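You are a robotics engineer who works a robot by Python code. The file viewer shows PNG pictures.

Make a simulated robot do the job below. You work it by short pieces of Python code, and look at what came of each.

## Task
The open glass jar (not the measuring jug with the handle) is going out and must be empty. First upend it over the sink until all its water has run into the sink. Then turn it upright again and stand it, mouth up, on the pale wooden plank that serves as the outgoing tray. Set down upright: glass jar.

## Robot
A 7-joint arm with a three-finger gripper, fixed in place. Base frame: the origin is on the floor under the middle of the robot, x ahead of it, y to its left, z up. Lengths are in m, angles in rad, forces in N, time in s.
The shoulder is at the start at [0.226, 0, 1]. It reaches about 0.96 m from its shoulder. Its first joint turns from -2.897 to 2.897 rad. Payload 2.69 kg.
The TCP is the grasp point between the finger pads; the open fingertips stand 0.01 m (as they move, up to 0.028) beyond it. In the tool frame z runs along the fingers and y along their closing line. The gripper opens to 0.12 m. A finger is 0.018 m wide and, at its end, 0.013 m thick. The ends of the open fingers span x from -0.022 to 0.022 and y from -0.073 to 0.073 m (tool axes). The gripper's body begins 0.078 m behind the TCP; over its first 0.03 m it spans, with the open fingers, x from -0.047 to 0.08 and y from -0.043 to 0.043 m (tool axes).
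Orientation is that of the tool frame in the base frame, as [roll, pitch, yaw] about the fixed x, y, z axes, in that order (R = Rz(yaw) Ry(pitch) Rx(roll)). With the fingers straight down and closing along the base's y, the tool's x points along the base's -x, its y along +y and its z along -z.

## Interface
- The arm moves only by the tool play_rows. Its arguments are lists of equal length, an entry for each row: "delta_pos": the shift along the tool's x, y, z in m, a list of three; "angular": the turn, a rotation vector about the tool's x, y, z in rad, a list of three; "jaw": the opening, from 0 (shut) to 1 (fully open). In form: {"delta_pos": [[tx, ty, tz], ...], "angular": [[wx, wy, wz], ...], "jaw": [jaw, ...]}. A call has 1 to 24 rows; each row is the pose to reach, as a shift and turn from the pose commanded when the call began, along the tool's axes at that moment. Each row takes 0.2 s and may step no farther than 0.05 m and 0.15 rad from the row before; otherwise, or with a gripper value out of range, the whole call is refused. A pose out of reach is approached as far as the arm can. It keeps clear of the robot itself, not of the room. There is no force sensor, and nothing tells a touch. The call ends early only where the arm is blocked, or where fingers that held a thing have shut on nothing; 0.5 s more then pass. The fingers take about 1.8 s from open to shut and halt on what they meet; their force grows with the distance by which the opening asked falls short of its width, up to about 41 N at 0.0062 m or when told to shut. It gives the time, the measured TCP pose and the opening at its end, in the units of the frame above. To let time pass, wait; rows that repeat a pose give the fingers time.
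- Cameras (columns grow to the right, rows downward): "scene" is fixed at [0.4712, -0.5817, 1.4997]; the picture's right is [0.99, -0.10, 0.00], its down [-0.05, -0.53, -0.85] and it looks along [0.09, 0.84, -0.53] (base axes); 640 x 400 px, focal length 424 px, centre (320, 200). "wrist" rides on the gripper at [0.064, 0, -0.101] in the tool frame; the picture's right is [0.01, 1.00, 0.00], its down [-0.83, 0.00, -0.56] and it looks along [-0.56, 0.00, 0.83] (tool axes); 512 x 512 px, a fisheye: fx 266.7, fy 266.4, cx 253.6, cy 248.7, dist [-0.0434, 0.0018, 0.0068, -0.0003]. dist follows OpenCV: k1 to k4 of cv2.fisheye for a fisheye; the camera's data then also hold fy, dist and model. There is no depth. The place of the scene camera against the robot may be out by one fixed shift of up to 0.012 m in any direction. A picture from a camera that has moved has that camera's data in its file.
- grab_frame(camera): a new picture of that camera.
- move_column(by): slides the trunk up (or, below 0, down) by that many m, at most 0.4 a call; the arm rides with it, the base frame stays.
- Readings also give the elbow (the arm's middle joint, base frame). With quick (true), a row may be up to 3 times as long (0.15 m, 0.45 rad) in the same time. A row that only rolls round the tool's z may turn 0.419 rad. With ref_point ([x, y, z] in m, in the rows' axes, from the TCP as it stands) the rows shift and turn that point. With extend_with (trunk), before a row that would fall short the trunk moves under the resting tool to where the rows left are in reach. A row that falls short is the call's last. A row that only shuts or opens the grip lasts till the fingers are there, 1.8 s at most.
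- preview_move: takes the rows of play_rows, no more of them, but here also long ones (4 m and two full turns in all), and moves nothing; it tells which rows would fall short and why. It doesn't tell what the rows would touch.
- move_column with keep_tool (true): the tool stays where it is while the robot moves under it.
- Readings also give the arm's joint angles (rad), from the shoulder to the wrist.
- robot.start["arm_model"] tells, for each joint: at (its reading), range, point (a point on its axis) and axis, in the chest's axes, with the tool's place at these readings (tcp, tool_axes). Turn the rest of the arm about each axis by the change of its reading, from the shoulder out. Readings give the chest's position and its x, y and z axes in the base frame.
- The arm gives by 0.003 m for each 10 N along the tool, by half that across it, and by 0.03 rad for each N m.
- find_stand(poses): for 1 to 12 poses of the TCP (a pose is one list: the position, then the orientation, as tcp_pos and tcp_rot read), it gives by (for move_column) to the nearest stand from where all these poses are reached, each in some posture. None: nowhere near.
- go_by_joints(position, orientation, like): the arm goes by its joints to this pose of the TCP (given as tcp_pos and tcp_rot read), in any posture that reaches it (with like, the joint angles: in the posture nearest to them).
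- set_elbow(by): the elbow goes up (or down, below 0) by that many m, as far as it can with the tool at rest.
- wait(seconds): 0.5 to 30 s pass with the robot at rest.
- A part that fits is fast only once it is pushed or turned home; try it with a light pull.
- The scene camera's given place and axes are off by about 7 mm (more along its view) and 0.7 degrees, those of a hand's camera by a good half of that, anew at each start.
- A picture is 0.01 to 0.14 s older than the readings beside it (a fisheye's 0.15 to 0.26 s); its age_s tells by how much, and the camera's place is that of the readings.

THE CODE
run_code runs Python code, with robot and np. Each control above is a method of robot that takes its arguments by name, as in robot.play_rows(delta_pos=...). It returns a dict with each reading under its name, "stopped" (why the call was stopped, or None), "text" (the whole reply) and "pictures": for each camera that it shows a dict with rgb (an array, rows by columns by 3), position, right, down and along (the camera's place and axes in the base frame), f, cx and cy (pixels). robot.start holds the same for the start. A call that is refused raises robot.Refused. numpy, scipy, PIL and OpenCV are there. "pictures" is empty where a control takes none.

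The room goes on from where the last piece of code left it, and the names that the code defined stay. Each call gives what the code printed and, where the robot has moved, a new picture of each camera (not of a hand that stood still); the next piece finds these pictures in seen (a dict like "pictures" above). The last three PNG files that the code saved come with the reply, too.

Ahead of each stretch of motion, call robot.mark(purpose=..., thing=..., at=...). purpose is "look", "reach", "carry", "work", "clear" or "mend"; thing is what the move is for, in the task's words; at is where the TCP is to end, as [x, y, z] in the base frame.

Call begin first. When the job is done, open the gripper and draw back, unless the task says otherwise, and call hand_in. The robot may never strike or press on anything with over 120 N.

Request:
begin()

```text
The code runs in /workdir/runs/start0.
time: 0.0
tcp_pos: [0.3169, 0.2778, 1.1602]
tcp_rot: [3.141, 0.0, 3.141]
finger_gap: 0.12
joint angles: [-0.019, 2.15, -0.78, 1.843, -0.709, 2.011, -0.827]
elbow: [0.5091, 0.03, 1.217]
trunk travel left (down, up): [-0.577, 0.036]
chest position: [0.1262, 0.0, 0.9997]
chest axes: [[1.0, -0.0004, 0.0], [0.0004, 1.0, 0.0], [0.0, 0.0, 1.0]]
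at 0 s; pictures: scene, wrist
```

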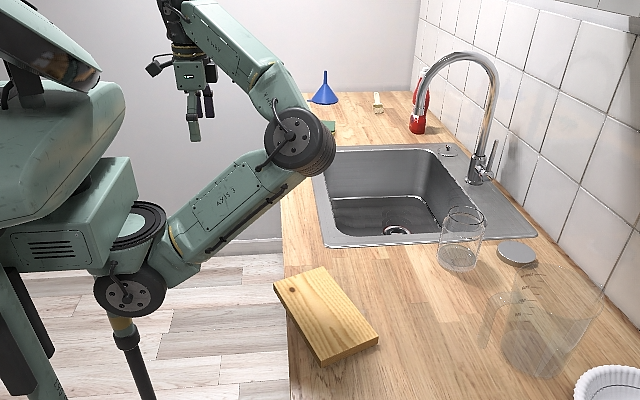

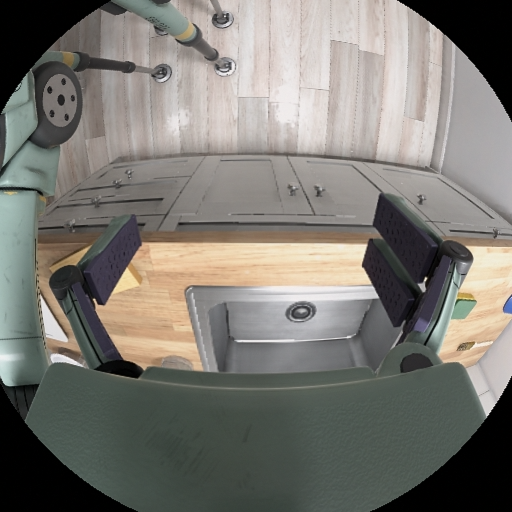

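```python
from PIL import Image
import cv2, json
s=robot.start
for k,v in s.items():
    if k not in('pictures',): print(k,v)
for c,p in s['pictures'].items():
    print(c,{k:v for k,v in p.items() if k!='rgb'})
sc=s['pictures']['scene']; wr=s['pictures']['wrist']
Image.fromarray(sc['rgb']).resize((1600,1000),Image.LANCZOS).save('a.png')
Image.fromarray(sc['rgb'][180:300,410:560]).resize((1200,960),Image.LANCZOS).save('b.png')
Image.fromarray(wr['rgb']).resize((1280,1280),Image.LANCZOS).save('c.png')
```

```text
stopped None
text time: 0.0
tcp_pos: [0.3169, 0.2778, 1.1602]
tcp_rot: [3.141, 0.0, 3.141]
finger_gap: 0.12
joint angles: [-0.019, 2.15, -0.78, 1.843, -0.709, 2.011, -0.827]
elbow: [0.5091, 0.03, 1.217]
trunk travel left (down, up): [-0.577, 0.036]
chest position: [0.1262, 0.0, 0.9997]
chest axes: [[1.0, -0.0004, 0.0], [0.0004, 1.0, 0.0], [0.0, 0.0, 1.0]]
time 0.0
tcp_pos [0.3169, 0.2778, 1.1602]
tcp_rot [3.141, 0.0, 3.141]
finger_gap 0.12
joint angles [-0.019, 2.15, -0.78, 1.843, -0.709, 2.011, -0.827]
elbow [0.5091, 0.03, 1.217]
trunk travel left (down, up) [-0.577, 0.036]
chest position [0.1262, 0.0, 0.9997]
chest axes [[1.0, -0.0004, 0.0], [0.0004, 1.0, 0.0], [0.0, 0.0, 1.0]]
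arm_model {'at': [-0.01902, 2.15007, -0.78034, 1.84324, -0.7086, 2.00992, -0.82641], 'range': [[-2.86234, 2.86234], [-1.15192, 2.16421], [-2.56563, 2.56563], [0.03491, 2.56563], [-2.86234, 2.86234], [-2.00713, 2.00713], [-3.00197, 3.00197]], 'point': [[0.1, 0.0, 0.1], [0.1, 0.0, 0.0], [0.1904, 0.0017, 0.0591], [0.387, 0.0303, 0.2181], [0.3411, 0.1142, 0.2913], [0.1911, 0.2772, 0.3955], [0.1911, 0.2772, 0.3255]], 'axis': [[0.0, 0.0, -1.0], [0.019, -0.9998, 0.0], [0.8367, 0.0159, 0.5474], [-0.3715, -0.7179, 0.5887], [-0.6126, 0.666, 0.4256], [-0.7361, -0.6769, -0.0003], [-0.0001, 0.0005, -1.0]], 'slides': [False, False, False, False, False, False, False], 'tcp': [0.1911, 0.2773, 0.1601], 'tool_axes': [[-1.0, 0.0008, 0.0001], [0.0008, 1.0, 0.0005], [-0.0001, 0.0005, -1.0]]}
scene {'position': array([ 0.4712, -0.5817,  1.4997]), 'right': array([ 0.9947, -0.103 ,  0.    ]), 'down': array([-0.0547, -0.5281, -0.8474]), 'along': array([ 0.0873,  0.8429, -0.5309]), 'f': 423.5, 'cx': 320.0, 'cy': 200.0, 'age_s': 0.043}
wrist {'position': array([0.2532, 0.2778, 1.2623]), 'right': array([-0.0023,  1.    ,  0.0021]), 'down': array([8.311e-01, 8.000e-04, 5.561e-01]), 'along': array([ 0.5561,  0.0031, -0.8311]), 'f': 266.7, 'cx': 253.6, 'cy': 248.7, 'fy': 266.4, 'dist': array([-0.0434,  0.0018,  0.0068, -0.0003]), 'model': 'fisheye', 'age_s': 0.162}
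at 0 s; pictures: a.png, b.png, c.png
```

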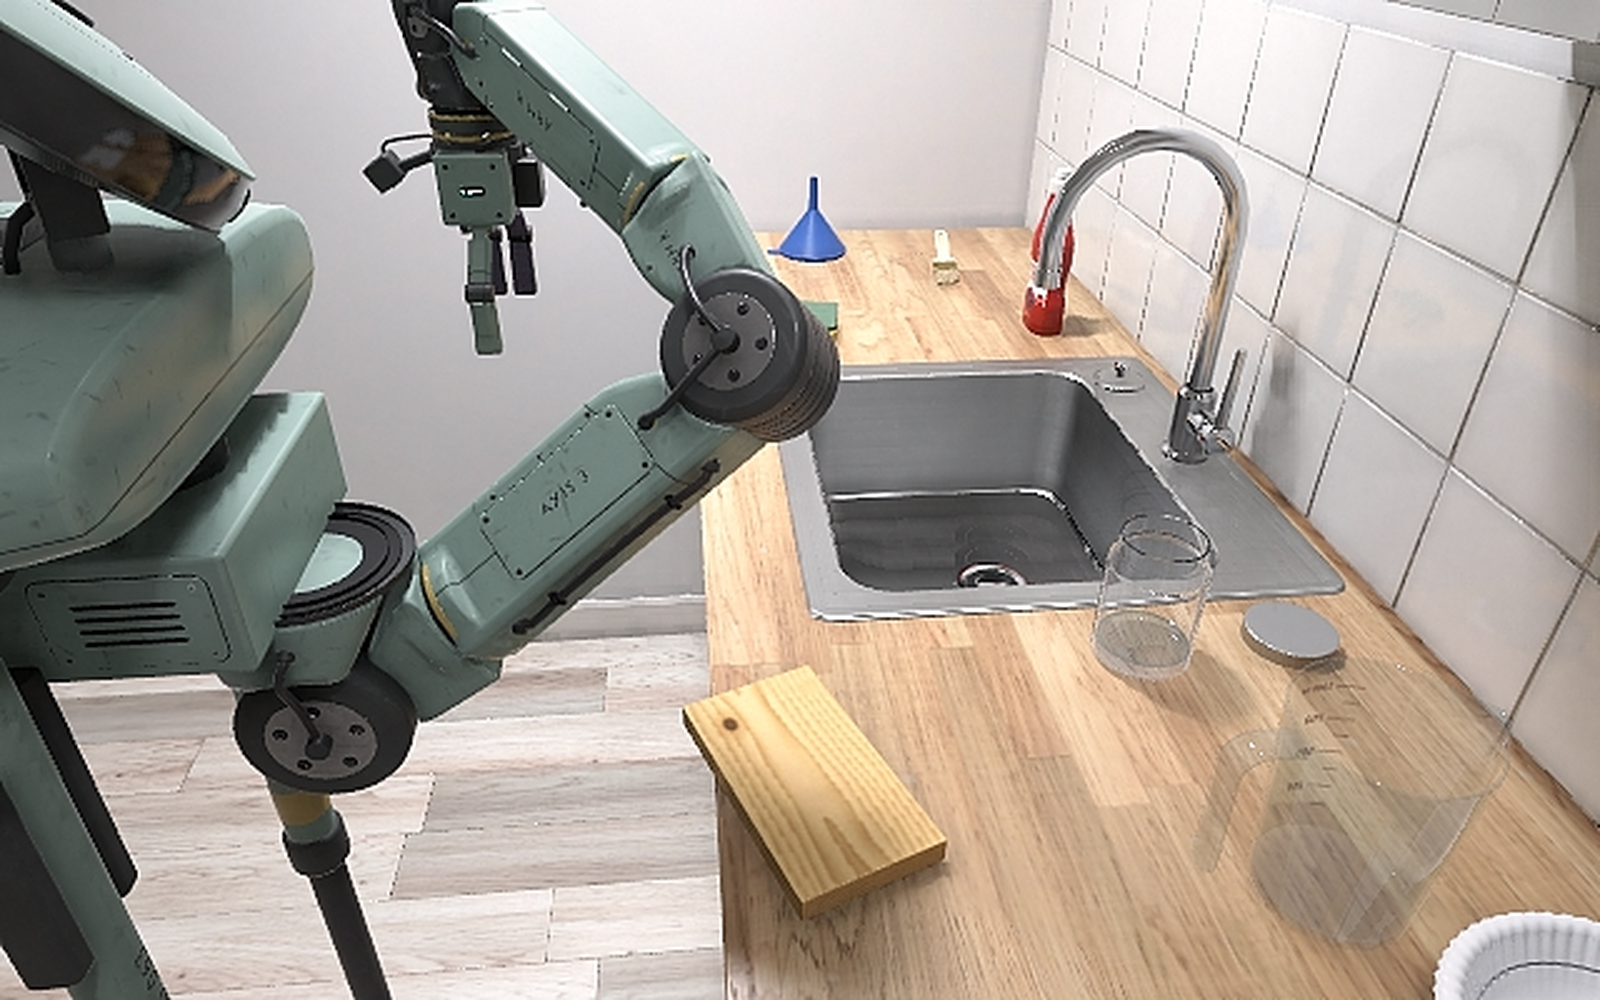

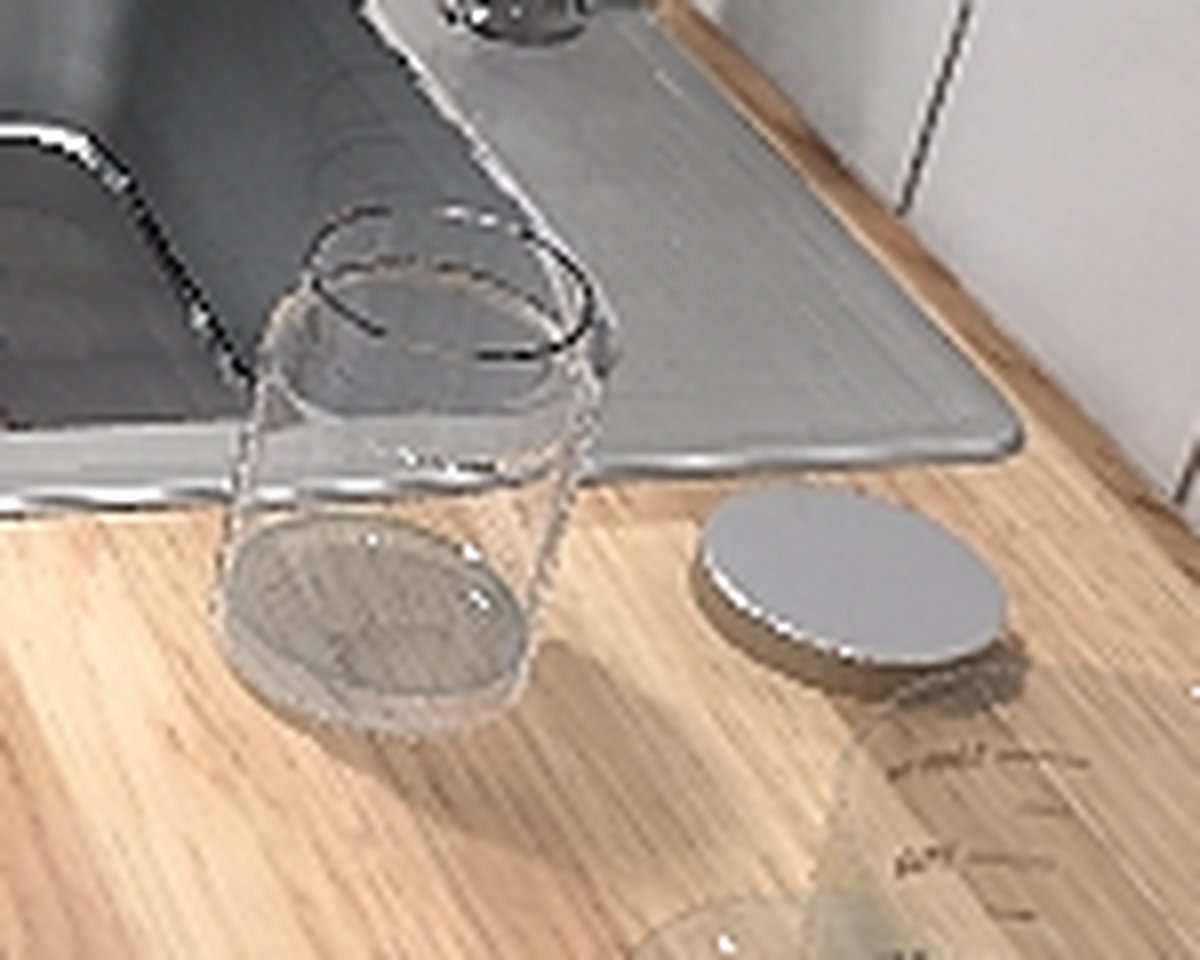

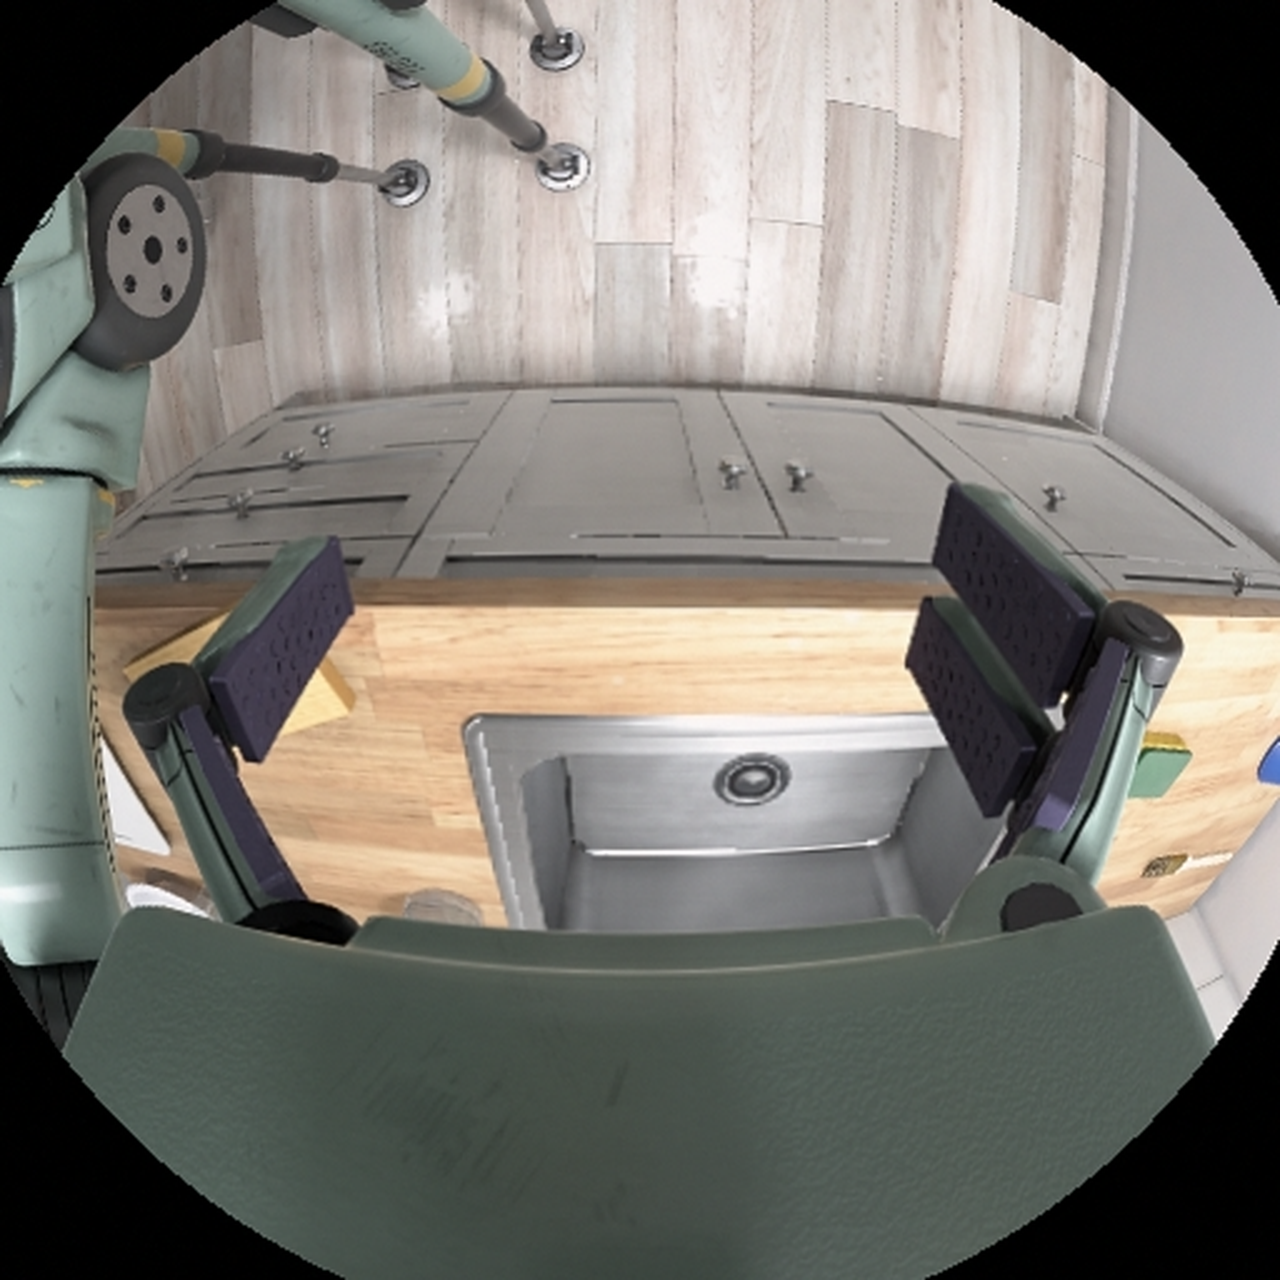

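```python
from scipy.spatial.transform import Rotation as Rot
from scipy.optimize import least_squares
np.set_printoptions(precision=4,suppress=True,linewidth=150)
def ray(p,u,v):
    if p.get('model')=='fisheye':
        x=(u-p['cx'])/p['f']; y=(v-p['cy'])/p['fy']; td=np.hypot(x,y); t=td; k=p['dist']
        for _ in range(30):
            t=td/(1+k[0]*t**2+k[1]*t**4+k[2]*t**6+k[3]*t**8)
        d=np.array([x/td*np.sin(t),y/td*np.sin(t),np.cos(t)])
    else:
        d=np.array([(u-p['cx'])/p['f'],(v-p['cy'])/p['f'],1.])
    d=d[0]*np.array(p['right'])+d[1]*np.array(p['down'])+d[2]*np.array(p['along'])
    return np.array(p['position']),d/np.linalg.norm(d)
def proj(p,X):
    X=np.atleast_2d(X)-p['position']
    x=X@p['right'];y=X@p['down'];z=X@p['along']
    if p.get('model')=='fisheye':
        r=np.hypot(x,y);t=np.arctan2(r,z);k=p['dist'];td=t*(1+k[0]*t**2+k[1]*t**4+k[2]*t**6+k[3]*t**8)
        return np.stack([p['cx']+p['f']*td*x/r,p['cy']+p['fy']*td*y/r],1)
    return np.stack([p['cx']+p['f']*x/z,p['cy']+p['f']*y/z],1)
def onz(p,u,v,z):
    o,d=ray(p,u,v); return o+d*(z-o[2])/d[2]
def tri(*rs):
    A=np.zeros((3,3));b=np.zeros(3)
    for o,d in rs:
        M=np.eye(3)-np.outer(d,d);A+=M;b+=M@o
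    X=np.linalg.solve(A,b)
    return X,[float(np.linalg.norm(np.cross(X-o,d))) for o,d in rs]
def crop(p,x0,y0,x1,y1,k,name,pts=None):
    im=np.array(Image.fromarray(p['rgb'][y0:y1,x0:x1]).resize((int((x1-x0)*k),int((y1-y0)*k)),Image.BICUBIC))
    if pts is not None:
        for u,v in proj(p,pts):
            cv2.circle(im,(int((u-x0)*k),int((v-y0)*k)),1,(255,0,0),-1)
    Image.fromarray(im).save(name)
for n,a,b in [('sinkcorner',(814,617),(470,718)),('plank',(808,665),(352,711)),('drain',(992,580),(752,778)),('plankL',(683,711),(220,615)),('brush',(946,278),(1160,866))]:
    print(n,tri(ray(sc,a[0]/2.5,a[1]/2.5),ray(wr,b[0]/2.5,b[1]/2.5)))
crop(sc,260,230,400,380,7,'a.png')
crop(wr,30,220,230,390,6,'b.png')
```

```text
sinkcorner (array([0.5643, 0.1599, 0.9128]), [0.00528059523854733, 0.005280595238547626])
plank (array([0.5489, 0.0761, 0.929 ]), [0.003956479926377976, 0.003956479926377992])
drain (array([0.8072, 0.4133, 0.7486]), [0.003649110879013966, 0.0036491108790141138])
plankL (array([0.4498, 0.0082, 0.9519]), [0.005486192637895306, 0.005486192637895178])
brush (array([0.8632, 0.9768, 0.9238]), [0.009544893155083074, 0.009544893155083018])
at 0 s; pictures: a.png, b.png
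```

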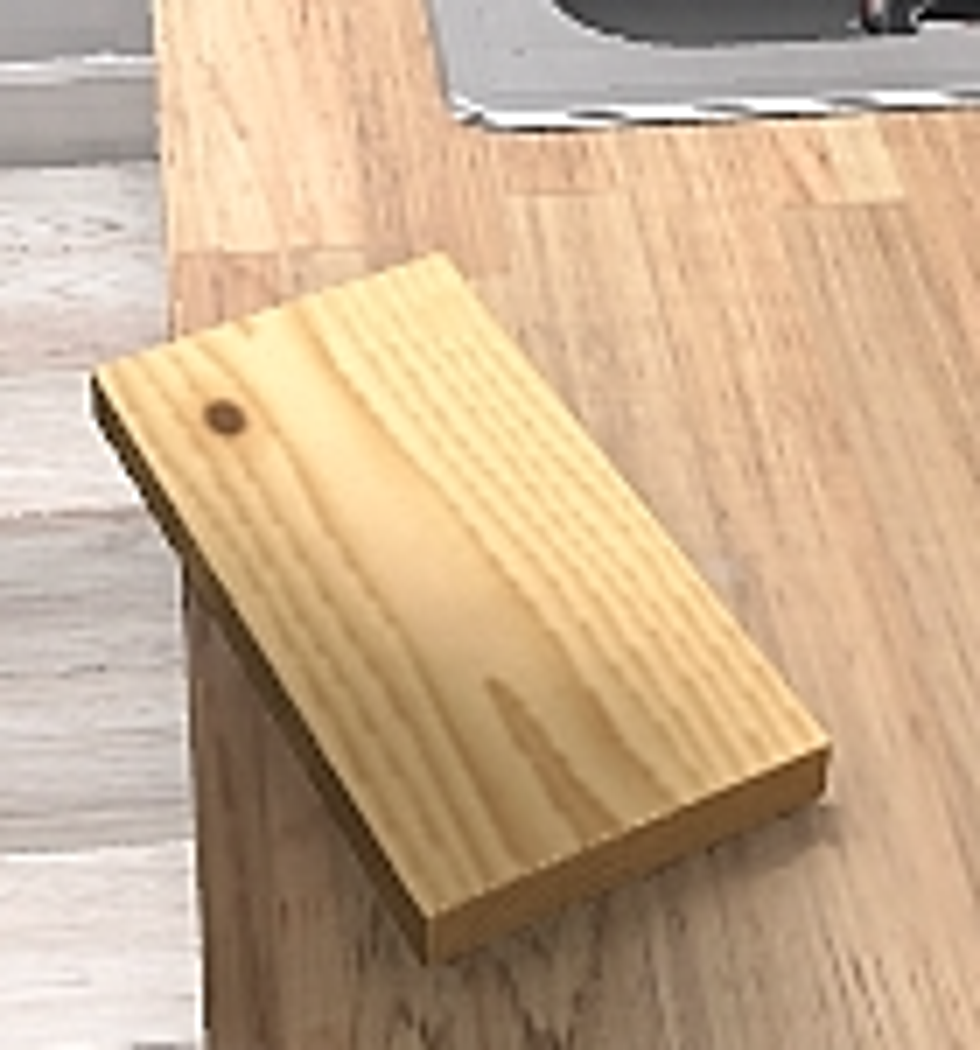

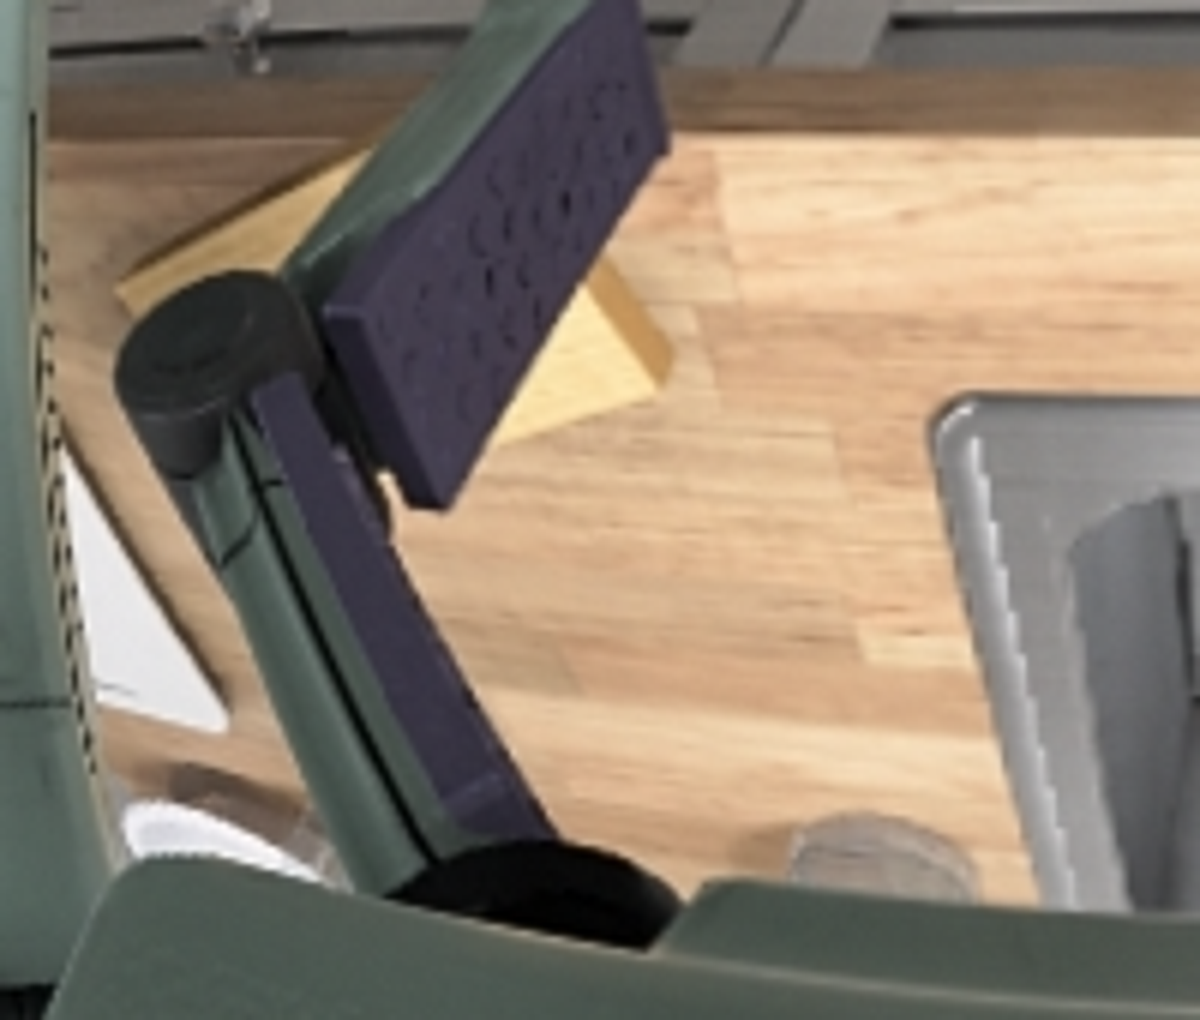

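```python
def S7(u,v): return (260+u/7,230+v/7)
def W6(u,v): return (30+u/6,220+v/6)
for n,a,b in [('plank far top',S7(443,253),W6(660,392)),('plank near top',S7(429,919),W6(118,293)),('tex',S7(903,204),W6(863,665)),('tex edge',S7(167,254),W6(715,137))]:
    print(n,tri(ray(sc,*a),ray(wr,*b)))
ZC=0.91
print('plank',[onz(sc,*S7(*q),ZC+0.02) for q in [(443,253),(91,375),(429,919),(832,745)]], onz(sc,*S7(430,968),ZC))
for n,q in dict(sink_nl=(835,592),sink_nr=(1218,575),sink_fr=(1075,370),sink_fl=(810,380),tap=(1186,455),lid=(1290,637),jug=(1315,885),bowl=(1530,990),wall=(1400,610),edge=(715,700)).items():
    print(n,onz(sc,q[0]/2.5,q[1]/2.5,ZC))
def S8(u,v): return (410+u/8,180+v/8)
def circ(c,r,z,n=120):
    a=np.linspace(0,2*np.pi,n,endpoint=False);return np.stack([c[0]+r*np.cos(a),c[1]+r*np.sin(a),np.full(n,z)],1)
bot=[S8(*q) for q in [(217,630),(250,690),(310,725),(400,742),(470,732),(520,695)]]
rim=[S8(*q) for q in [(308,265),(335,222),(385,209),(470,213),(540,240),(590,300),(570,345),(500,358),(380,332),(330,300)]]
def dist(p,C,pts):
    P=proj(p,C); return [np.min(np.linalg.norm(P-q,axis=1)) for q in pts]
def f(x): return dist(sc,circ(x[:2],x[2],ZC,1500),bot)+dist(sc,circ(x[:2],x[3],ZC+x[4],1500),rim)
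r=least_squares(f,[0.83,0.07,0.04,0.035,0.12],diff_step=1e-3);print(r.x,r.fun)
x=r.x
crop(sc,410,180,560,300,8,'a.png',np.vstack([circ(x[:2],x[2],ZC),circ(x[:2],x[3],ZC+x[4]),circ(x[:2],x[2],ZC+0.085)]))
for q in [(1046,285),(1150,130),(1240,200)]:
    o,d=ray(sc,q[0]/2.5,q[1]/2.5)
    print([o+d*(y-o[1])/d[1] for y in (0.3,0.35,0.4)])
```

```text
plank far top (array([0.5493, 0.0746, 0.9303]), [0.004512312407732814, 0.004512312407732666])
plank near top (array([ 0.5223, -0.1495,  0.9283]), [0.0050057509165969145, 0.0050057509165968165])
tex (array([0.695 , 0.1054, 0.9123]), [0.005614310087098493, 0.005614310087098539])
tex edge (array([0.4706, 0.1052, 0.9108]), [0.005644873996790725, 0.005644873996790669])
plank [array([0.5455, 0.0708, 0.93  ]), array([0.4435, 0.0304, 0.93  ]), array([ 0.5176, -0.1536,  0.93  ]), array([ 0.6185, -0.1151,  0.93  ])] [ 0.518  -0.1517  0.91  ]
sink_nl [0.5838 0.1924 0.91  ]
sink_nr [0.9463 0.1815 0.91  ]
sink_fr [0.958  0.6354 0.91  ]
sink_fl [0.6107 0.6412 0.91  ]
tap [1.0101 0.4047 0.91  ]
lid [0.9689 0.0875 0.91  ]
jug [ 0.8586 -0.1595  0.91  ]
bowl [ 0.9489 -0.2447  0.91  ]
wall [1.086  0.1135 0.91  ]
edge [0.4687 0.0596 0.91  ]
[0.8319 0.0822 0.0394 0.0337 0.1175] [0.0178 0.3217 0.1064 0.3103 0.3674 0.1955 0.125  0.0846 0.1428 0.0424 0.027  0.1567 0.5887 0.0587 0.3868 0.254 ]
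[array([0.7849, 0.3   , 1.1581]), array([0.8027, 0.35  , 1.1388]), array([0.8205, 0.4   , 1.1194])]
[array([0.8575, 0.3   , 1.2913]), array([0.8794, 0.35  , 1.2795]), array([0.9013, 0.4   , 1.2677])]
[array([0.9504, 0.3   , 1.2297]), array([0.9776, 0.35  , 1.2144]), array([1.0048, 0.4   , 1.1991])]
at 0 s; pictures: a.png
```

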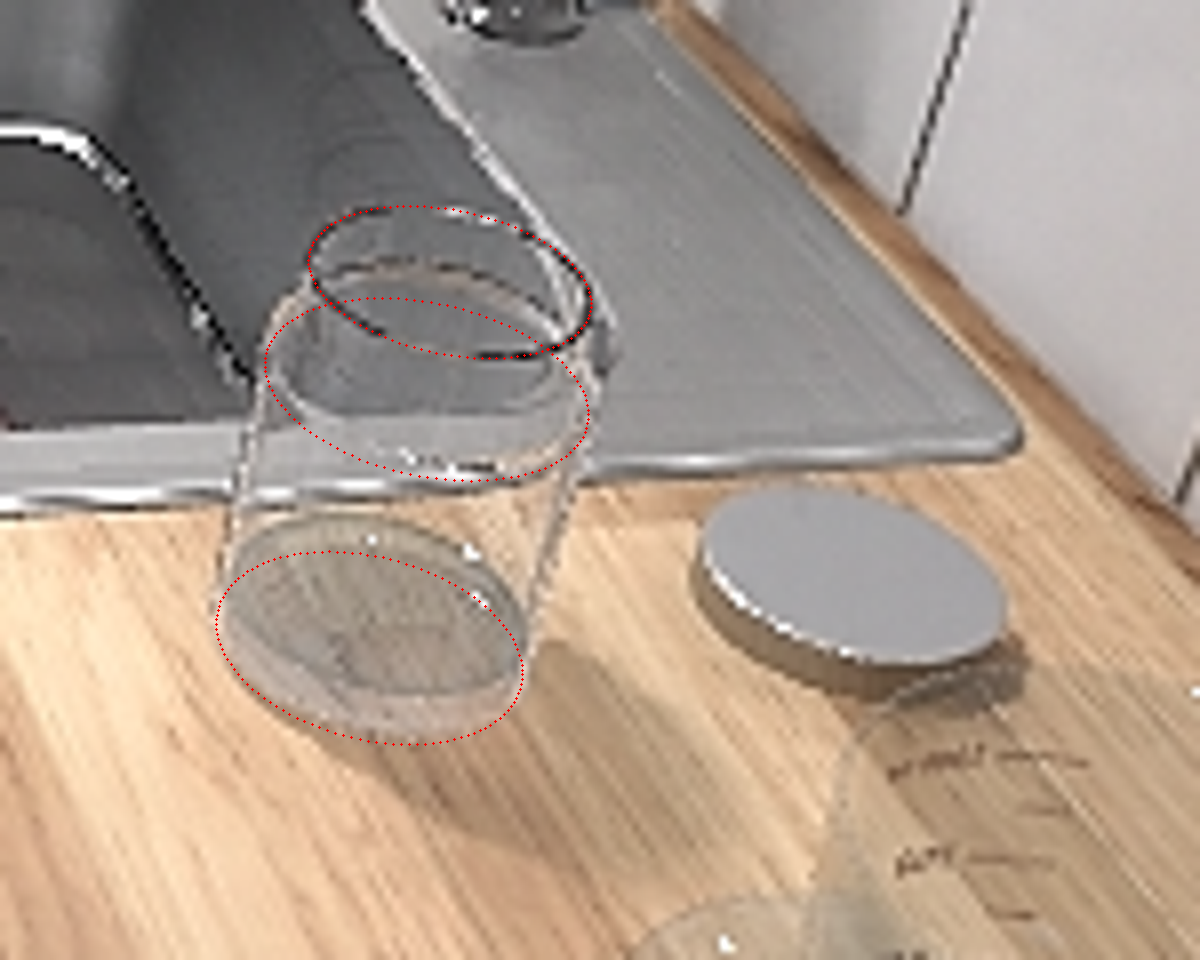

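```python
AM=s['arm_model']; q0=np.array(AM['at']); RNG=np.array(AM['range']); PT=np.array(AM['point']); AX=np.array(AM['axis']); AX/=np.linalg.norm(AX,axis=1)[:,None]
CH=np.array(s['chest position'])
R0=Rot.from_euler('xyz',s['tcp_rot']).as_matrix()
def fk(q,ch=CH):
    R=np.eye(3);t=np.zeros(3);pts=[]
    for i in range(7):
        pts.append(R@PT[i]+t+ch)
        Ri=Rot.from_rotvec(AX[i]*(q[i]-q0[i])).as_matrix()
        t=t+R@(PT[i]-Ri@PT[i]);R=R@Ri
    return R@np.array(AM['tcp'])+t+ch,R@np.array(AM['tool_axes']).T,np.array(pts)
def ori(yaw,pitch,roll=0):
    y,p,r=np.radians([yaw,pitch,roll])
    z=np.array([np.cos(y)*np.cos(p),np.sin(y)*np.cos(p),-np.sin(p)])
    x=np.array([np.cos(y)*np.sin(p),np.sin(y)*np.sin(p),np.cos(p)])
    return np.stack([x,np.cross(z,x),z],1)@Rot.from_rotvec([0,0,r]).as_matrix()
def ik(p,R,qi,ch=CH,w=0.01):
    def f(q):
        a,b,_=fk(q,ch); return np.r_[(a-p)*3,Rot.from_matrix(b@R.T).as_rotvec(),w*(q-qi)]
    r=least_squares(f,np.clip(qi,RNG[:,0]+1e-3,RNG[:,1]-1e-3),bounds=(RNG[:,0],RNG[:,1]))
    return r.x,np.linalg.norm(r.fun[:6])
cur=dict(p=np.array(s['tcp_pos']),R=R0)
def rows(poses,jaw):
    dp=[(cur['R'].T@(p-cur['p'])).tolist() for p,R in poses]
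    an=[Rot.from_matrix(cur['R'].T@R).as_rotvec().tolist() for p,R in poses]
    return dict(delta_pos=dp,angular=an,jaw=list(jaw) if hasattr(jaw,'__len__') else [jaw]*len(poses))
def interp(a,b,n):
    rv=Rot.from_matrix(b[1]@a[1].T).as_rotvec()
    return [(a[0]+(b[0]-a[0])*t,Rot.from_rotvec(rv*t).as_matrix()@a[1]) for t in np.linspace(0,1,n+1)[1:]]
def sim(poses,q,ch=CH,every=3):
    for i,(p,R) in enumerate(poses):
        q,e=ik(p,R,q,ch)
        if i%every==every-1 or i==len(poses)-1:
            P=fk(q,ch)[2];print(i,p.round(3),q.round(2),'err %.3f'%e,'elb',P[3].round(3),'wr',P[5].round(3))
    return q
J=np.array([0.835,0.085,0.965])
for yaw in (-20,-40):
    Rg=ori(yaw,15); pre=J-Rg[:,2]*0.14+[0,0,0.02]
    print('yaw',yaw)
    q=sim(interp((cur['p'],R0),(pre,Rg),20)+interp((pre,Rg),(J,Rg),4),q0)
    print(robot.preview_move(**rows([(pre,Rg),(J,Rg)],1))['text'])
```

```text
yaw -20
2 [0.376 0.256 1.139] [ 0.14  2.16 -0.96  1.88 -0.65  2.01 -1.37] err 0.114 elb [ 0.514 -0.012  1.218] wr [0.379 0.299 1.343]
5 [0.434 0.234 1.119] [ 0.23  2.16 -1.13  1.98 -0.75  2.01 -1.87] err 0.267 elb [ 0.516 -0.034  1.214] wr [0.417 0.308 1.275]
8 [0.493 0.212 1.098] [ 0.29  2.16 -1.28  2.06 -1.02  2.01 -2.41] err 0.385 elb [ 0.516 -0.052  1.209] wr [0.448 0.303 1.211]
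11 [0.552 0.19  1.077] [ 0.38  2.16 -1.38  2.12 -1.41  2.01 -3.  ] err 0.402 elb [ 0.513 -0.076  1.207] wr [0.477 0.281 1.169]
14 [0.61  0.168 1.056] [ 0.24  2.16 -1.65  2.29 -1.66  2.01 -3.  ] err 0.460 elb [ 0.526 -0.037  1.199] wr [0.44  0.286 1.061]
17 [0.669 0.146 1.035] [-0.03  2.16 -2.19  2.37 -1.99  2.01 -3.  ] err 0.605 elb [0.535 0.038 1.184] wr [0.424 0.259 0.921]
20 [0.74  0.12  1.007] [-0.15  2.16 -2.57  2.41 -2.27  2.01 -3.  ] err 0.672 elb [0.535 0.067 1.176] wr [0.435 0.198 0.854]
23 [0.835 0.085 0.965] [ 0.05  2.16 -2.57  2.25 -2.53  1.81 -3.  ] err 0.716 elb [0.542 0.003 1.176] wr [0.527 0.168 0.855]
would fall short: row 1, 2 (row 1: joint 2, 6 at its end (1 is at the shoulder); short by 0.43 m and 2.81 rad; another posture of the arm reaches the last pose; with extend_with the robot looks for a place from which the rows are in reach)
yaw -40
2 [0.379 0.262 1.139] [ 0.13  2.16 -0.97  1.84 -0.64  2.01 -1.36] err 0.088 elb [ 0.515 -0.01   1.218] wr [0.392 0.304 1.349]
5 [0.441 0.246 1.119] [ 0.2   2.16 -1.17  1.89 -0.71  2.01 -1.83] err 0.233 elb [ 0.518 -0.026  1.213] wr [0.443 0.32  1.284]
8 [0.503 0.23  1.098] [ 0.22  2.16 -1.36  1.92 -0.91  2.01 -2.32] err 0.367 elb [ 0.521 -0.029  1.207] wr [0.483 0.33  1.216]
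11 [0.566 0.214 1.077] [ 0.2   2.16 -1.56  1.9  -1.25  2.01 -2.87] err 0.432 elb [ 0.526 -0.024  1.201] wr [0.527 0.335 1.157]
14 [0.628 0.198 1.056] [ 0.09  2.16 -1.79  1.98 -1.48  2.01 -3.  ] err 0.469 elb [0.531 0.008 1.195] wr [0.508 0.347 1.071]
17 [0.69  0.183 1.035] [-0.11  2.16 -2.15  2.1  -1.7   2.01 -3.  ] err 0.604 elb [0.53  0.063 1.185] wr [0.477 0.333 0.95 ]
20 [0.757 0.15  1.007] [-0.24  2.16 -2.53  2.19 -1.94  2.01 -3.  ] err 0.687 elb [0.527 0.095 1.177] wr [0.478 0.267 0.862]
23 [0.835 0.085 0.965] [-0.05  2.16 -2.57  2.15 -2.18  1.86 -3.  ] err 0.696 elb [0.54  0.034 1.176] wr [0.542 0.209 0.86 ]
would fall short: row 1, 2 (row 1: joint 2, 6 at its end (1 is at the shoulder); short by 0.433 m and 2.496 rad; another posture of the arm reaches the last pose; with extend_with the robot looks for a place from which the rows are in reach)
at 0 s; pictures: scene, wrist
```

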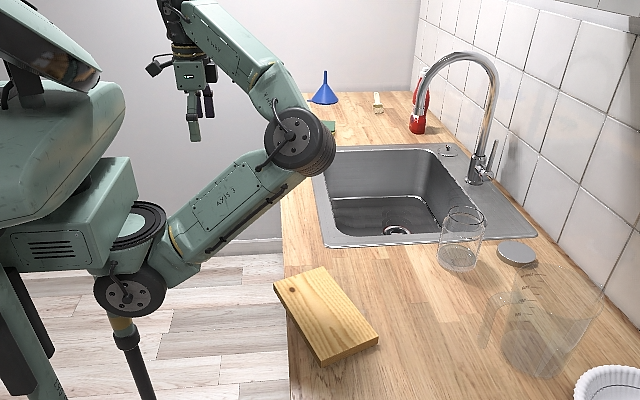

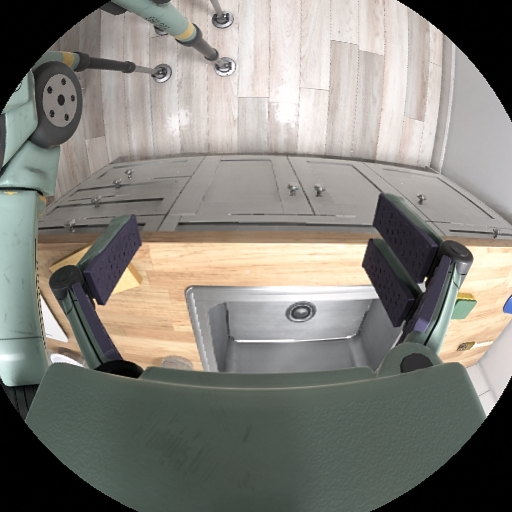

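```python
q=q0.copy();q[3]=2.565;P=fk(q)[2];print('min dist',np.linalg.norm(P[5]-P[1]))
rng=np.random.default_rng(0)
def best(p,R,side,ch=CH,ez=1.12):
    out=[]
    for _ in range(8):
        qi=rng.uniform(RNG[:,0],RNG[:,1])*0.8; qi[1]=1.8;qi[2]=side*1.0;qi[0]=-side*0.8
        def f(q):
            a,b,P=fk(q,ch); return np.r_[(a-p)*3,Rot.from_matrix(b@R.T).as_rotvec(),0.1*(P[3][2]-ez)]
        r=least_squares(f,qi,bounds=(RNG[:,0],RNG[:,1]),max_nfev=60)
        if np.linalg.norm(r.fun[:6])<3e-3 and not any(np.abs(r.x-o).max()<0.2 for o in out): out.append(r.x)
    for o in out:
        P=fk(o,ch)[2];print('   ',o.round(2),'elb',P[3].round(2),'wr',P[5].round(2))
    return out
PL=np.array([0.535,-0.04,0.985])
for yaw in (-30,0,20,35):
    print('grasp',yaw);best(J,ori(yaw,15),-1)
for yaw in (0,20,40):
    print('pour',yaw);best(np.array([0.72,0.34,1.03]),ori(yaw,10),-1)
for yaw in (20,40,55,70,90):
    print('place',yaw);best(PL,ori(yaw,15),-1)
for yaw in (-50,-70,-90):
    print('place',yaw);best(PL,ori(yaw,15),1)
```

```text
min dist 0.27239891267262234
grasp -30
    [-1.42  1.87  1.71  1.97  0.56  0.04  0.79] elb [0.31 0.34 1.1 ] wr [0.64 0.2  1.03]
    [ 0.51  1.93 -1.75  1.97  0.63 -1.8  -1.19] elb [ 0.54 -0.14  1.12] wr [0.64 0.2  1.03]
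    [ 0.51  1.93 -1.75  1.97 -2.51  1.8   1.95] elb [ 0.54 -0.14  1.12] wr [0.64 0.2  1.03]
grasp 0
    [ 0.87  1.92 -1.68  2.19  0.41 -1.22 -1.36] elb [ 0.47 -0.24  1.12] wr [0.61 0.08 1.03]
    [ 0.87  1.92 -1.68  2.19 -2.73  1.22  1.79] elb [ 0.47 -0.24  1.12] wr [0.61 0.09 1.03]
grasp 20
    [ 1.06  1.92 -1.68  2.18  0.3  -0.69 -1.44] elb [ 0.42 -0.28  1.12] wr [0.62 0.01 1.03]
    [-1.1   1.92  1.68  2.18 -0.44 -1.31  1.34] elb [0.41 0.29 1.12] wr [0.62 0.01 1.03]
    [ 1.06  1.92 -1.68  2.18 -2.84  0.69  1.71] elb [ 0.42 -0.28  1.12] wr [0.62 0.01 1.03]
grasp 35
    [ 1.14  1.9  -1.69  2.08 -2.86  0.27  1.6 ] elb [ 0.4  -0.3   1.11] wr [ 0.65 -0.05  1.03]
    [ 1.13  1.93 -1.71  2.08  0.19 -0.26 -1.43] elb [ 0.4  -0.29  1.12] wr [ 0.65 -0.05  1.03]
pour 0
Traceback (most recent call last):
  File "code5", line 19, in <module>
    print('pour',yaw);best(np.array([0.72,0.34,1.03]),ori(yaw,10),-1)
                      ~~~~^^^^^^^^^^^^^^^^^^^^^^^^^^^^^^^^^^^^^^^^^^^
  File "code5", line 10, in best
    r=least_squares(f,qi,bounds=(RNG[:,0],RNG[:,1]),max_nfev=60)
ValueError: Initial guess is outside of provided bounds
at 0 s; pictures: none, as the robot has not moved
```

```python
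def best(p,R,side,ch=CH,ez=1.12):
    out=[]
    for q5,q6,q7 in [(0,1,0),(0,-1,0),(-2,1,1.5),(2,1,-1.5),(2,-1,1.5),(-2,-1,-1.5)]:
        qi=np.array([-side*0.8,1.9,side*1.6,2.1,q5,q6,q7])
        def f(q):
            a,b,P=fk(q,ch); return np.r_[(a-p)*3,Rot.from_matrix(b@R.T).as_rotvec(),0.1*(P[3][2]-ez)]
        r=least_squares(f,qi,bounds=(RNG[:,0],RNG[:,1]),max_nfev=40)
        if np.linalg.norm(r.fun[:6])<3e-3 and not any(np.abs(r.x-o).max()<0.2 for o in out): out.append(r.x)
    for o in out:
        P=fk(o,ch)[2];print('   ',o.round(2),'elb',P[3].round(2),'wr',P[5].round(2))
    return out
for yaw in (0,20,40,60):
    print('pour',yaw);best(np.array([0.72,0.34,1.03]),ori(yaw,10),-1)
for yaw in (40,55,70,90):
    print('place',yaw);best(PL,ori(yaw,15),-1)
for yaw in (-70,-90):
    print('place',yaw);best(PL,ori(yaw,15),1)
```

```text
pour 0
    [ 0.13  1.91 -1.58  2.05 -2.61  1.85  1.8 ] elb [ 0.57 -0.01  1.12] wr [0.49 0.34 1.07]
    [ 0.13  1.91 -1.58  2.05  0.53 -1.85 -1.34] elb [ 0.57 -0.01  1.12] wr [0.49 0.34 1.07]
    [-0.06  1.14 -1.05  2.05  2.86  1.96  0.95] elb [0.56 0.05 0.86] wr [0.49 0.34 1.07]
pour 20
    [ 0.38  1.91 -1.53  2.21 -2.69  1.44  1.72] elb [ 0.55 -0.09  1.12] wr [0.5  0.26 1.07]
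    [ 0.38  1.91 -1.53  2.21  0.45 -1.44 -1.43] elb [ 0.55 -0.09  1.12] wr [0.5  0.26 1.07]
    [-0.34  0.71 -0.46  2.21  2.86  1.58  0.36] elb [0.47 0.1  0.75] wr [0.5  0.26 1.07]
pour 40
    [ 0.61  1.91 -1.52  2.24 -2.75  0.9   1.64] elb [ 0.52 -0.17  1.12] wr [0.54 0.19 1.07]
    [ 0.61  1.91 -1.52  2.24  0.39 -0.9  -1.5 ] elb [ 0.52 -0.17  1.12] wr [0.54 0.19 1.07]
pour 60
    [ 0.74  1.91 -1.55  2.14  0.35 -0.32 -1.57] elb [ 0.5  -0.2   1.12] wr [0.6  0.14 1.07]
    [ 0.74  1.91 -1.55  2.14 -2.79  0.32  1.57] elb [ 0.5  -0.2   1.12] wr [0.6  0.14 1.07]
    [ 0.73  2.15 -1.69  2.14  2.86  0.31  2.37] elb [ 0.48 -0.18  1.19] wr [0.6  0.14 1.07]
place 40
place 55
    [ 2.19  1.91 -1.51  2.51  0.12  0.64 -1.61] elb [ 0.06 -0.3   1.12] wr [ 0.4  -0.23  1.05]
    [ 2.17  1.66 -1.43  2.51  2.86 -0.66  1.94] elb [ 0.05 -0.32  1.04] wr [ 0.4  -0.23  1.05]
place 70
    [ 2.02  1.91 -1.57  2.34  0.1   0.9  -1.66] elb [ 0.11 -0.32  1.12] wr [ 0.46 -0.25  1.05]
    [ 2.02  2.06 -1.63  2.34 -2.86 -0.93  1.29] elb [ 0.12 -0.3   1.17] wr [ 0.46 -0.25  1.05]
    [ 2.    1.6  -1.44  2.34  2.86 -0.93  1.88] elb [ 0.11 -0.34  1.01] wr [ 0.46 -0.25  1.05]
place 90
    [ 1.79  1.92 -1.63  2.13  0.07  1.23 -1.73] elb [ 0.19 -0.34  1.12] wr [ 0.54 -0.27  1.05]
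    [ 1.75  2.15 -1.78  2.13 -2.86 -1.27  1.17] elb [ 0.21 -0.31  1.19] wr [ 0.53 -0.27  1.05]
    [ 1.77  1.53 -1.42  2.13  2.86 -1.27  1.82] elb [ 0.19 -0.36  0.99] wr [ 0.53 -0.27  1.05]
place -70
    [-1.93  1.91  1.51  2.5  -0.12  0.65  1.61] elb [0.14 0.33 1.12] wr [0.46 0.17 1.05]
    [-1.91  1.66  1.43  2.5  -2.86 -0.67 -1.93] elb [0.14 0.35 1.04] wr [0.46 0.17 1.05]
place -90
    [-1.7   1.91  1.59  2.28 -0.09  0.99  1.68] elb [0.22 0.34 1.12] wr [0.54 0.19 1.05]
    [-1.69  2.09  1.67  2.28  2.86 -1.02 -1.26] elb [0.22 0.32 1.17] wr [0.53 0.19 1.05]
    [-1.68  1.58  1.43  2.28 -2.86 -1.02 -1.86] elb [0.22 0.36 1.01] wr [0.53 0.19 1.05]
at 0 s; pictures: none, as the robot has not moved
```

```python
Rg=ori(20,15); pre=J-Rg[:,2]*0.13+[0,0,0.025]
qp,e=ik(pre,Rg,np.array([1.2,2.0,-1.5,2.4,0.2,-0.7,-1.5]),w=0.002);print(pre,qp,e)
for t in np.linspace(0,1,11):
    a,b,P=fk(q0+(qp-q0)*t);d=pre-cur['p'];d/=np.linalg.norm(d)
    print(round(t,1),a.round(3),b[:,2].round(2),'elb',P[3].round(2),'wr',P[5].round(2),'off %.3f'%np.linalg.norm(np.cross(a-cur['p'],d)))
print(onz(wr,*W6(225,725),0.92),onz(wr,*W6(65,450),0.92),onz(wr,*W6(875,813),0.91))
for q_ in [(1205,870),(1232,742)]:
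    print([onz(sc,q_[0]/2.5,q_[1]/2.5,z) for z in (0.95,1.0,1.05)])
```

```text
[0.717  0.0421 1.0236] [ 1.4901  2.0651 -1.3997  2.5062  0.4712 -0.6194 -1.424 ] 4.432904678707948e-06
0.0 [0.317 0.277 1.16 ] [-0.  0. -1.] elb [0.51 0.03 1.22] wr [0.32 0.28 1.4 ] off 0.000
0.1 [0.304 0.29  1.135] [-0.21  0.07 -0.97] elb [ 0.52 -0.01  1.21] wr [0.35 0.27 1.36] off 0.029
0.2 [0.298 0.307 1.121] [-0.4   0.19 -0.9 ] elb [ 0.52 -0.06  1.21] wr [0.39 0.26 1.33] off 0.049
0.3 [0.306 0.328 1.119] [-0.53  0.36 -0.77] elb [ 0.51 -0.1   1.21] wr [0.43 0.24 1.3 ] off 0.063
0.4 [0.334 0.35  1.123] [-0.55  0.57 -0.61] elb [ 0.49 -0.14  1.2 ] wr [0.46 0.22 1.27] off 0.082
0.5 [0.386 0.363 1.13 ] [-0.45  0.78 -0.44] elb [ 0.47 -0.18  1.2 ] wr [0.49 0.18 1.23] off 0.111
0.6 [0.459 0.359 1.133] [-0.23  0.93 -0.29] elb [ 0.44 -0.21  1.19] wr [0.51 0.14 1.2 ] off 0.142
0.7 [0.544 0.326 1.126] [ 0.09  0.98 -0.19] elb [ 0.41 -0.25  1.19] wr [0.52 0.1  1.17] off 0.158
0.8 [0.627 0.26  1.106] [ 0.43  0.89 -0.15] elb [ 0.37 -0.27  1.18] wr [0.53 0.05 1.14] off 0.145
0.9 [0.69  0.162 1.071] [ 0.73  0.67 -0.17] elb [ 0.33 -0.3   1.18] wr [0.52 0.01 1.11] off 0.093
1.0 [0.717 0.042 1.024] [ 0.91  0.33 -0.26] elb [ 0.29 -0.31  1.18] wr [ 0.5  -0.04  1.08] off 0.000
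[ 0.8071 -0.2642  0.92  ] [ 0.622 -0.252  0.92 ] [0.8098 0.086  0.91  ]
[array([ 0.7694, -0.1703,  0.95  ]), array([ 0.7423, -0.2077,  1.    ]), array([ 0.7152, -0.2452,  1.05  ])]
[array([ 0.8358, -0.0657,  0.95  ]), array([ 0.8027, -0.1126,  1.    ]), array([ 0.7695, -0.1596,  1.05  ])]
at 0 s; pictures: none, as the robot has not moved
```

```python
pre=J-Rg[:,2]*0.12+[0,0,0.02]
qp,e=ik(pre,Rg,np.array([1.4,1.98,-1.5,2.45,0.3,-0.62,-1.45]),w=0.002);print(pre,qp,e)
robot.mark(purpose='reach',thing='glass jar',at=pre.tolist())
r=robot.go_by_joints(position=pre.tolist(),orientation=Rot.from_matrix(Rg).as_euler('xyz').tolist(),like=qp.tolist())
print(r['text'])
cur=dict(p=pre.copy(),R=Rg)
```

```text
[0.7261 0.0454 1.0161] [ 1.4466  2.0562 -1.44    2.4875  0.4354 -0.6353 -1.4102] 1.8723965551143517e-06
Traceback (most recent call last):
  File "code8", line 5, in <module>
    r=robot.go_by_joints(position=pre.tolist(),orientation=Rot.from_matrix(Rg).as_euler('xyz').tolist(),like=qp.tolist())
Refused: it found no way there; nothing moved
at 0 s; pictures: scene, wrist
```

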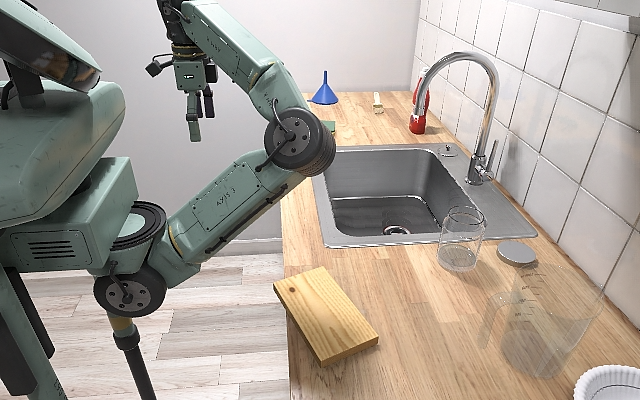

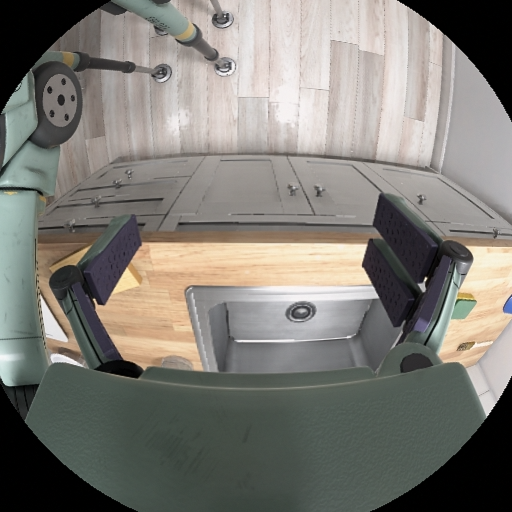

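```python
print(cur)
def jpath(qa,qb,n,ex=np.ones(7)):
    return [qa+(qb-qa)*t**ex for t in np.linspace(0,1,n+1)[1:]]
def steps(poses):
    pp=[(cur['p'],cur['R'])]+list(poses)
    return np.array([[np.linalg.norm(b[0]-a[0]),Rot.from_matrix(b[1]@a[1].T).magnitude()] for a,b in zip(pp,pp[1:])])
qs=jpath(q0,qp,24)
poses=[fk(q)[:2] for q in qs]
print(steps(poses).T)
r=robot.preview_move(**rows(poses,1));print({k:v for k,v in r.items() if k!='pictures'})
print(robot.find_stand(poses=[list(pre)+Rot.from_matrix(Rg).as_euler('xyz').tolist()])['text'])
```

```text
{'p': array([0.3169, 0.2778, 1.1602]), 'R': array([[-1.    ,  0.0006,  0.    ],
       [ 0.0006,  1.    ,  0.0006],
       [-0.    ,  0.0006, -1.    ]])}
[[0.0145 0.0129 0.0114 0.0101 0.0094 0.0097 0.011  0.0131 0.0158 0.0188 0.0221 0.0254 0.0288 0.0321 0.0354 0.0385 0.0416 0.0444 0.047  0.0494 0.0516
  0.0535 0.0552 0.0565]
 [0.0957 0.0991 0.1028 0.1066 0.1105 0.1144 0.1184 0.1224 0.1263 0.1303 0.1342 0.138  0.1417 0.1452 0.1486 0.1518 0.1548 0.1576 0.1602 0.1625 0.1646
  0.1664 0.168  0.1693]]
{'stopped': None, 'text': 'every row is in reach', 'every row is in reach': ''}
by: 0.0
at 0 s; pictures: scene, wrist
```

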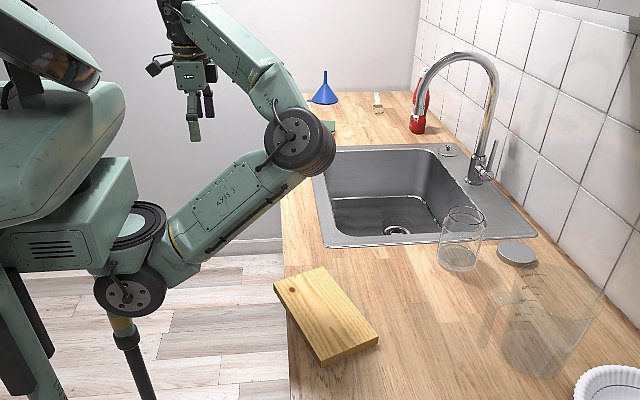

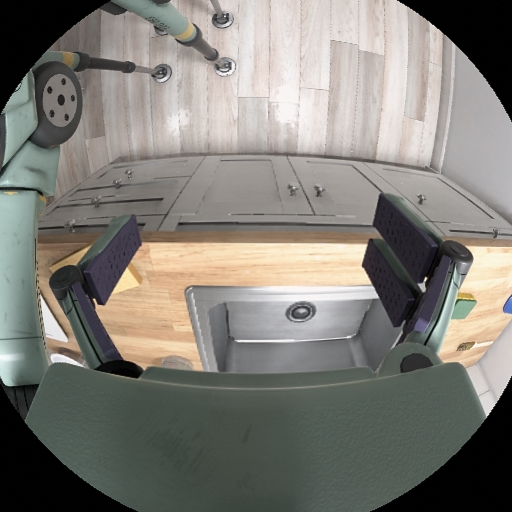

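```python
PO=np.array([0.70,0.35,1.04])
base=[poses[i] for i in (2,5,8,11,14,16,18,20,23)]
a=[(J,Rg),(J+[0,0,0.06],Rg),(PO,ori(40,15))]
pour=[(PO,ori(40,10,60)),(PO,ori(40,5,120)),(PO,ori(40,2,180))]
back=[(PO,ori(40,8,90)),(PO,ori(40,15,0))]
pl=[(np.array([0.66,0.17,1.04]),ori(58,15)),(PL+[0,0,0.04],ori(68,15)),(PL,ori(68,15)),(PL-ori(68,15)[:,2]*0.1+[0,0,0.03],ori(68,15))]
print(robot.preview_move(**rows(base+a+pour,1))['text'])
print(robot.preview_move(**rows(base+a+pour+back+pl,1))['text'])
q=sim(poses,q0)
```

```text
would fall short: row 13, 14, 15 (row 13: joint 2, 7 at its end (1 is at the shoulder); short by 0.001 m and 0.541 rad; another posture of the arm reaches the last pose; with extend_with the robot looks for a place from which the rows are in reach)
would fall short: row 13, 14, 15 (row 13: joint 2, 7 at its end (1 is at the shoulder); short by 0.001 m and 0.541 rad; another posture of the arm reaches the last pose; with extend_with the robot looks for a place from which the rows are in reach)
2 [0.302 0.296 1.13 ] [ 0.01  1.99 -0.8   1.92 -0.68  1.79 -0.74] err 0.000 elb [0.545 0.021 1.17 ] wr [0.365 0.274 1.355]
5 [0.301 0.321 1.117] [ 0.08  1.83 -0.81  2.   -0.71  1.55 -0.65] err 0.000 elb [ 0.569 -0.003  1.116] wr [0.413 0.257 1.314]
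8 [0.328 0.35  1.119] [ 0.19  1.68 -0.82  2.08 -0.81  1.3  -0.54] err 0.000 elb [ 0.58  -0.042  1.064] wr [0.458 0.227 1.272]
11 [0.39  0.369 1.127] [ 0.35  1.56 -0.85  2.17 -0.98  1.05 -0.4 ] err 0.000 elb [ 0.574 -0.098  1.02 ] wr [0.495 0.186 1.23 ]
14 [0.485 0.359 1.128] [ 0.56  1.5  -0.93  2.25 -1.24  0.8  -0.16] err 0.000 elb [ 0.546 -0.169  0.994] wr [0.521 0.135 1.189]
17 [0.594 0.302 1.112] [ 0.8   1.45 -1.02  2.33 -1.69  0.69  0.27] err 0.000 elb [ 0.499 -0.236  0.973] wr [0.533 0.078 1.149]
20 [0.686 0.194 1.074] [ 0.98  1.31 -1.06  2.41 -2.13  0.89  0.62] err 0.000 elb [ 0.447 -0.276  0.922] wr [0.53  0.021 1.112]
23 [0.726 0.045 1.016] [ 1.21  1.21 -1.14  2.49 -2.4   1.17  0.8 ] err 0.000 elb [ 0.377 -0.309  0.887] wr [ 0.512 -0.032  1.077]
at 0 s; pictures: scene, wrist
```

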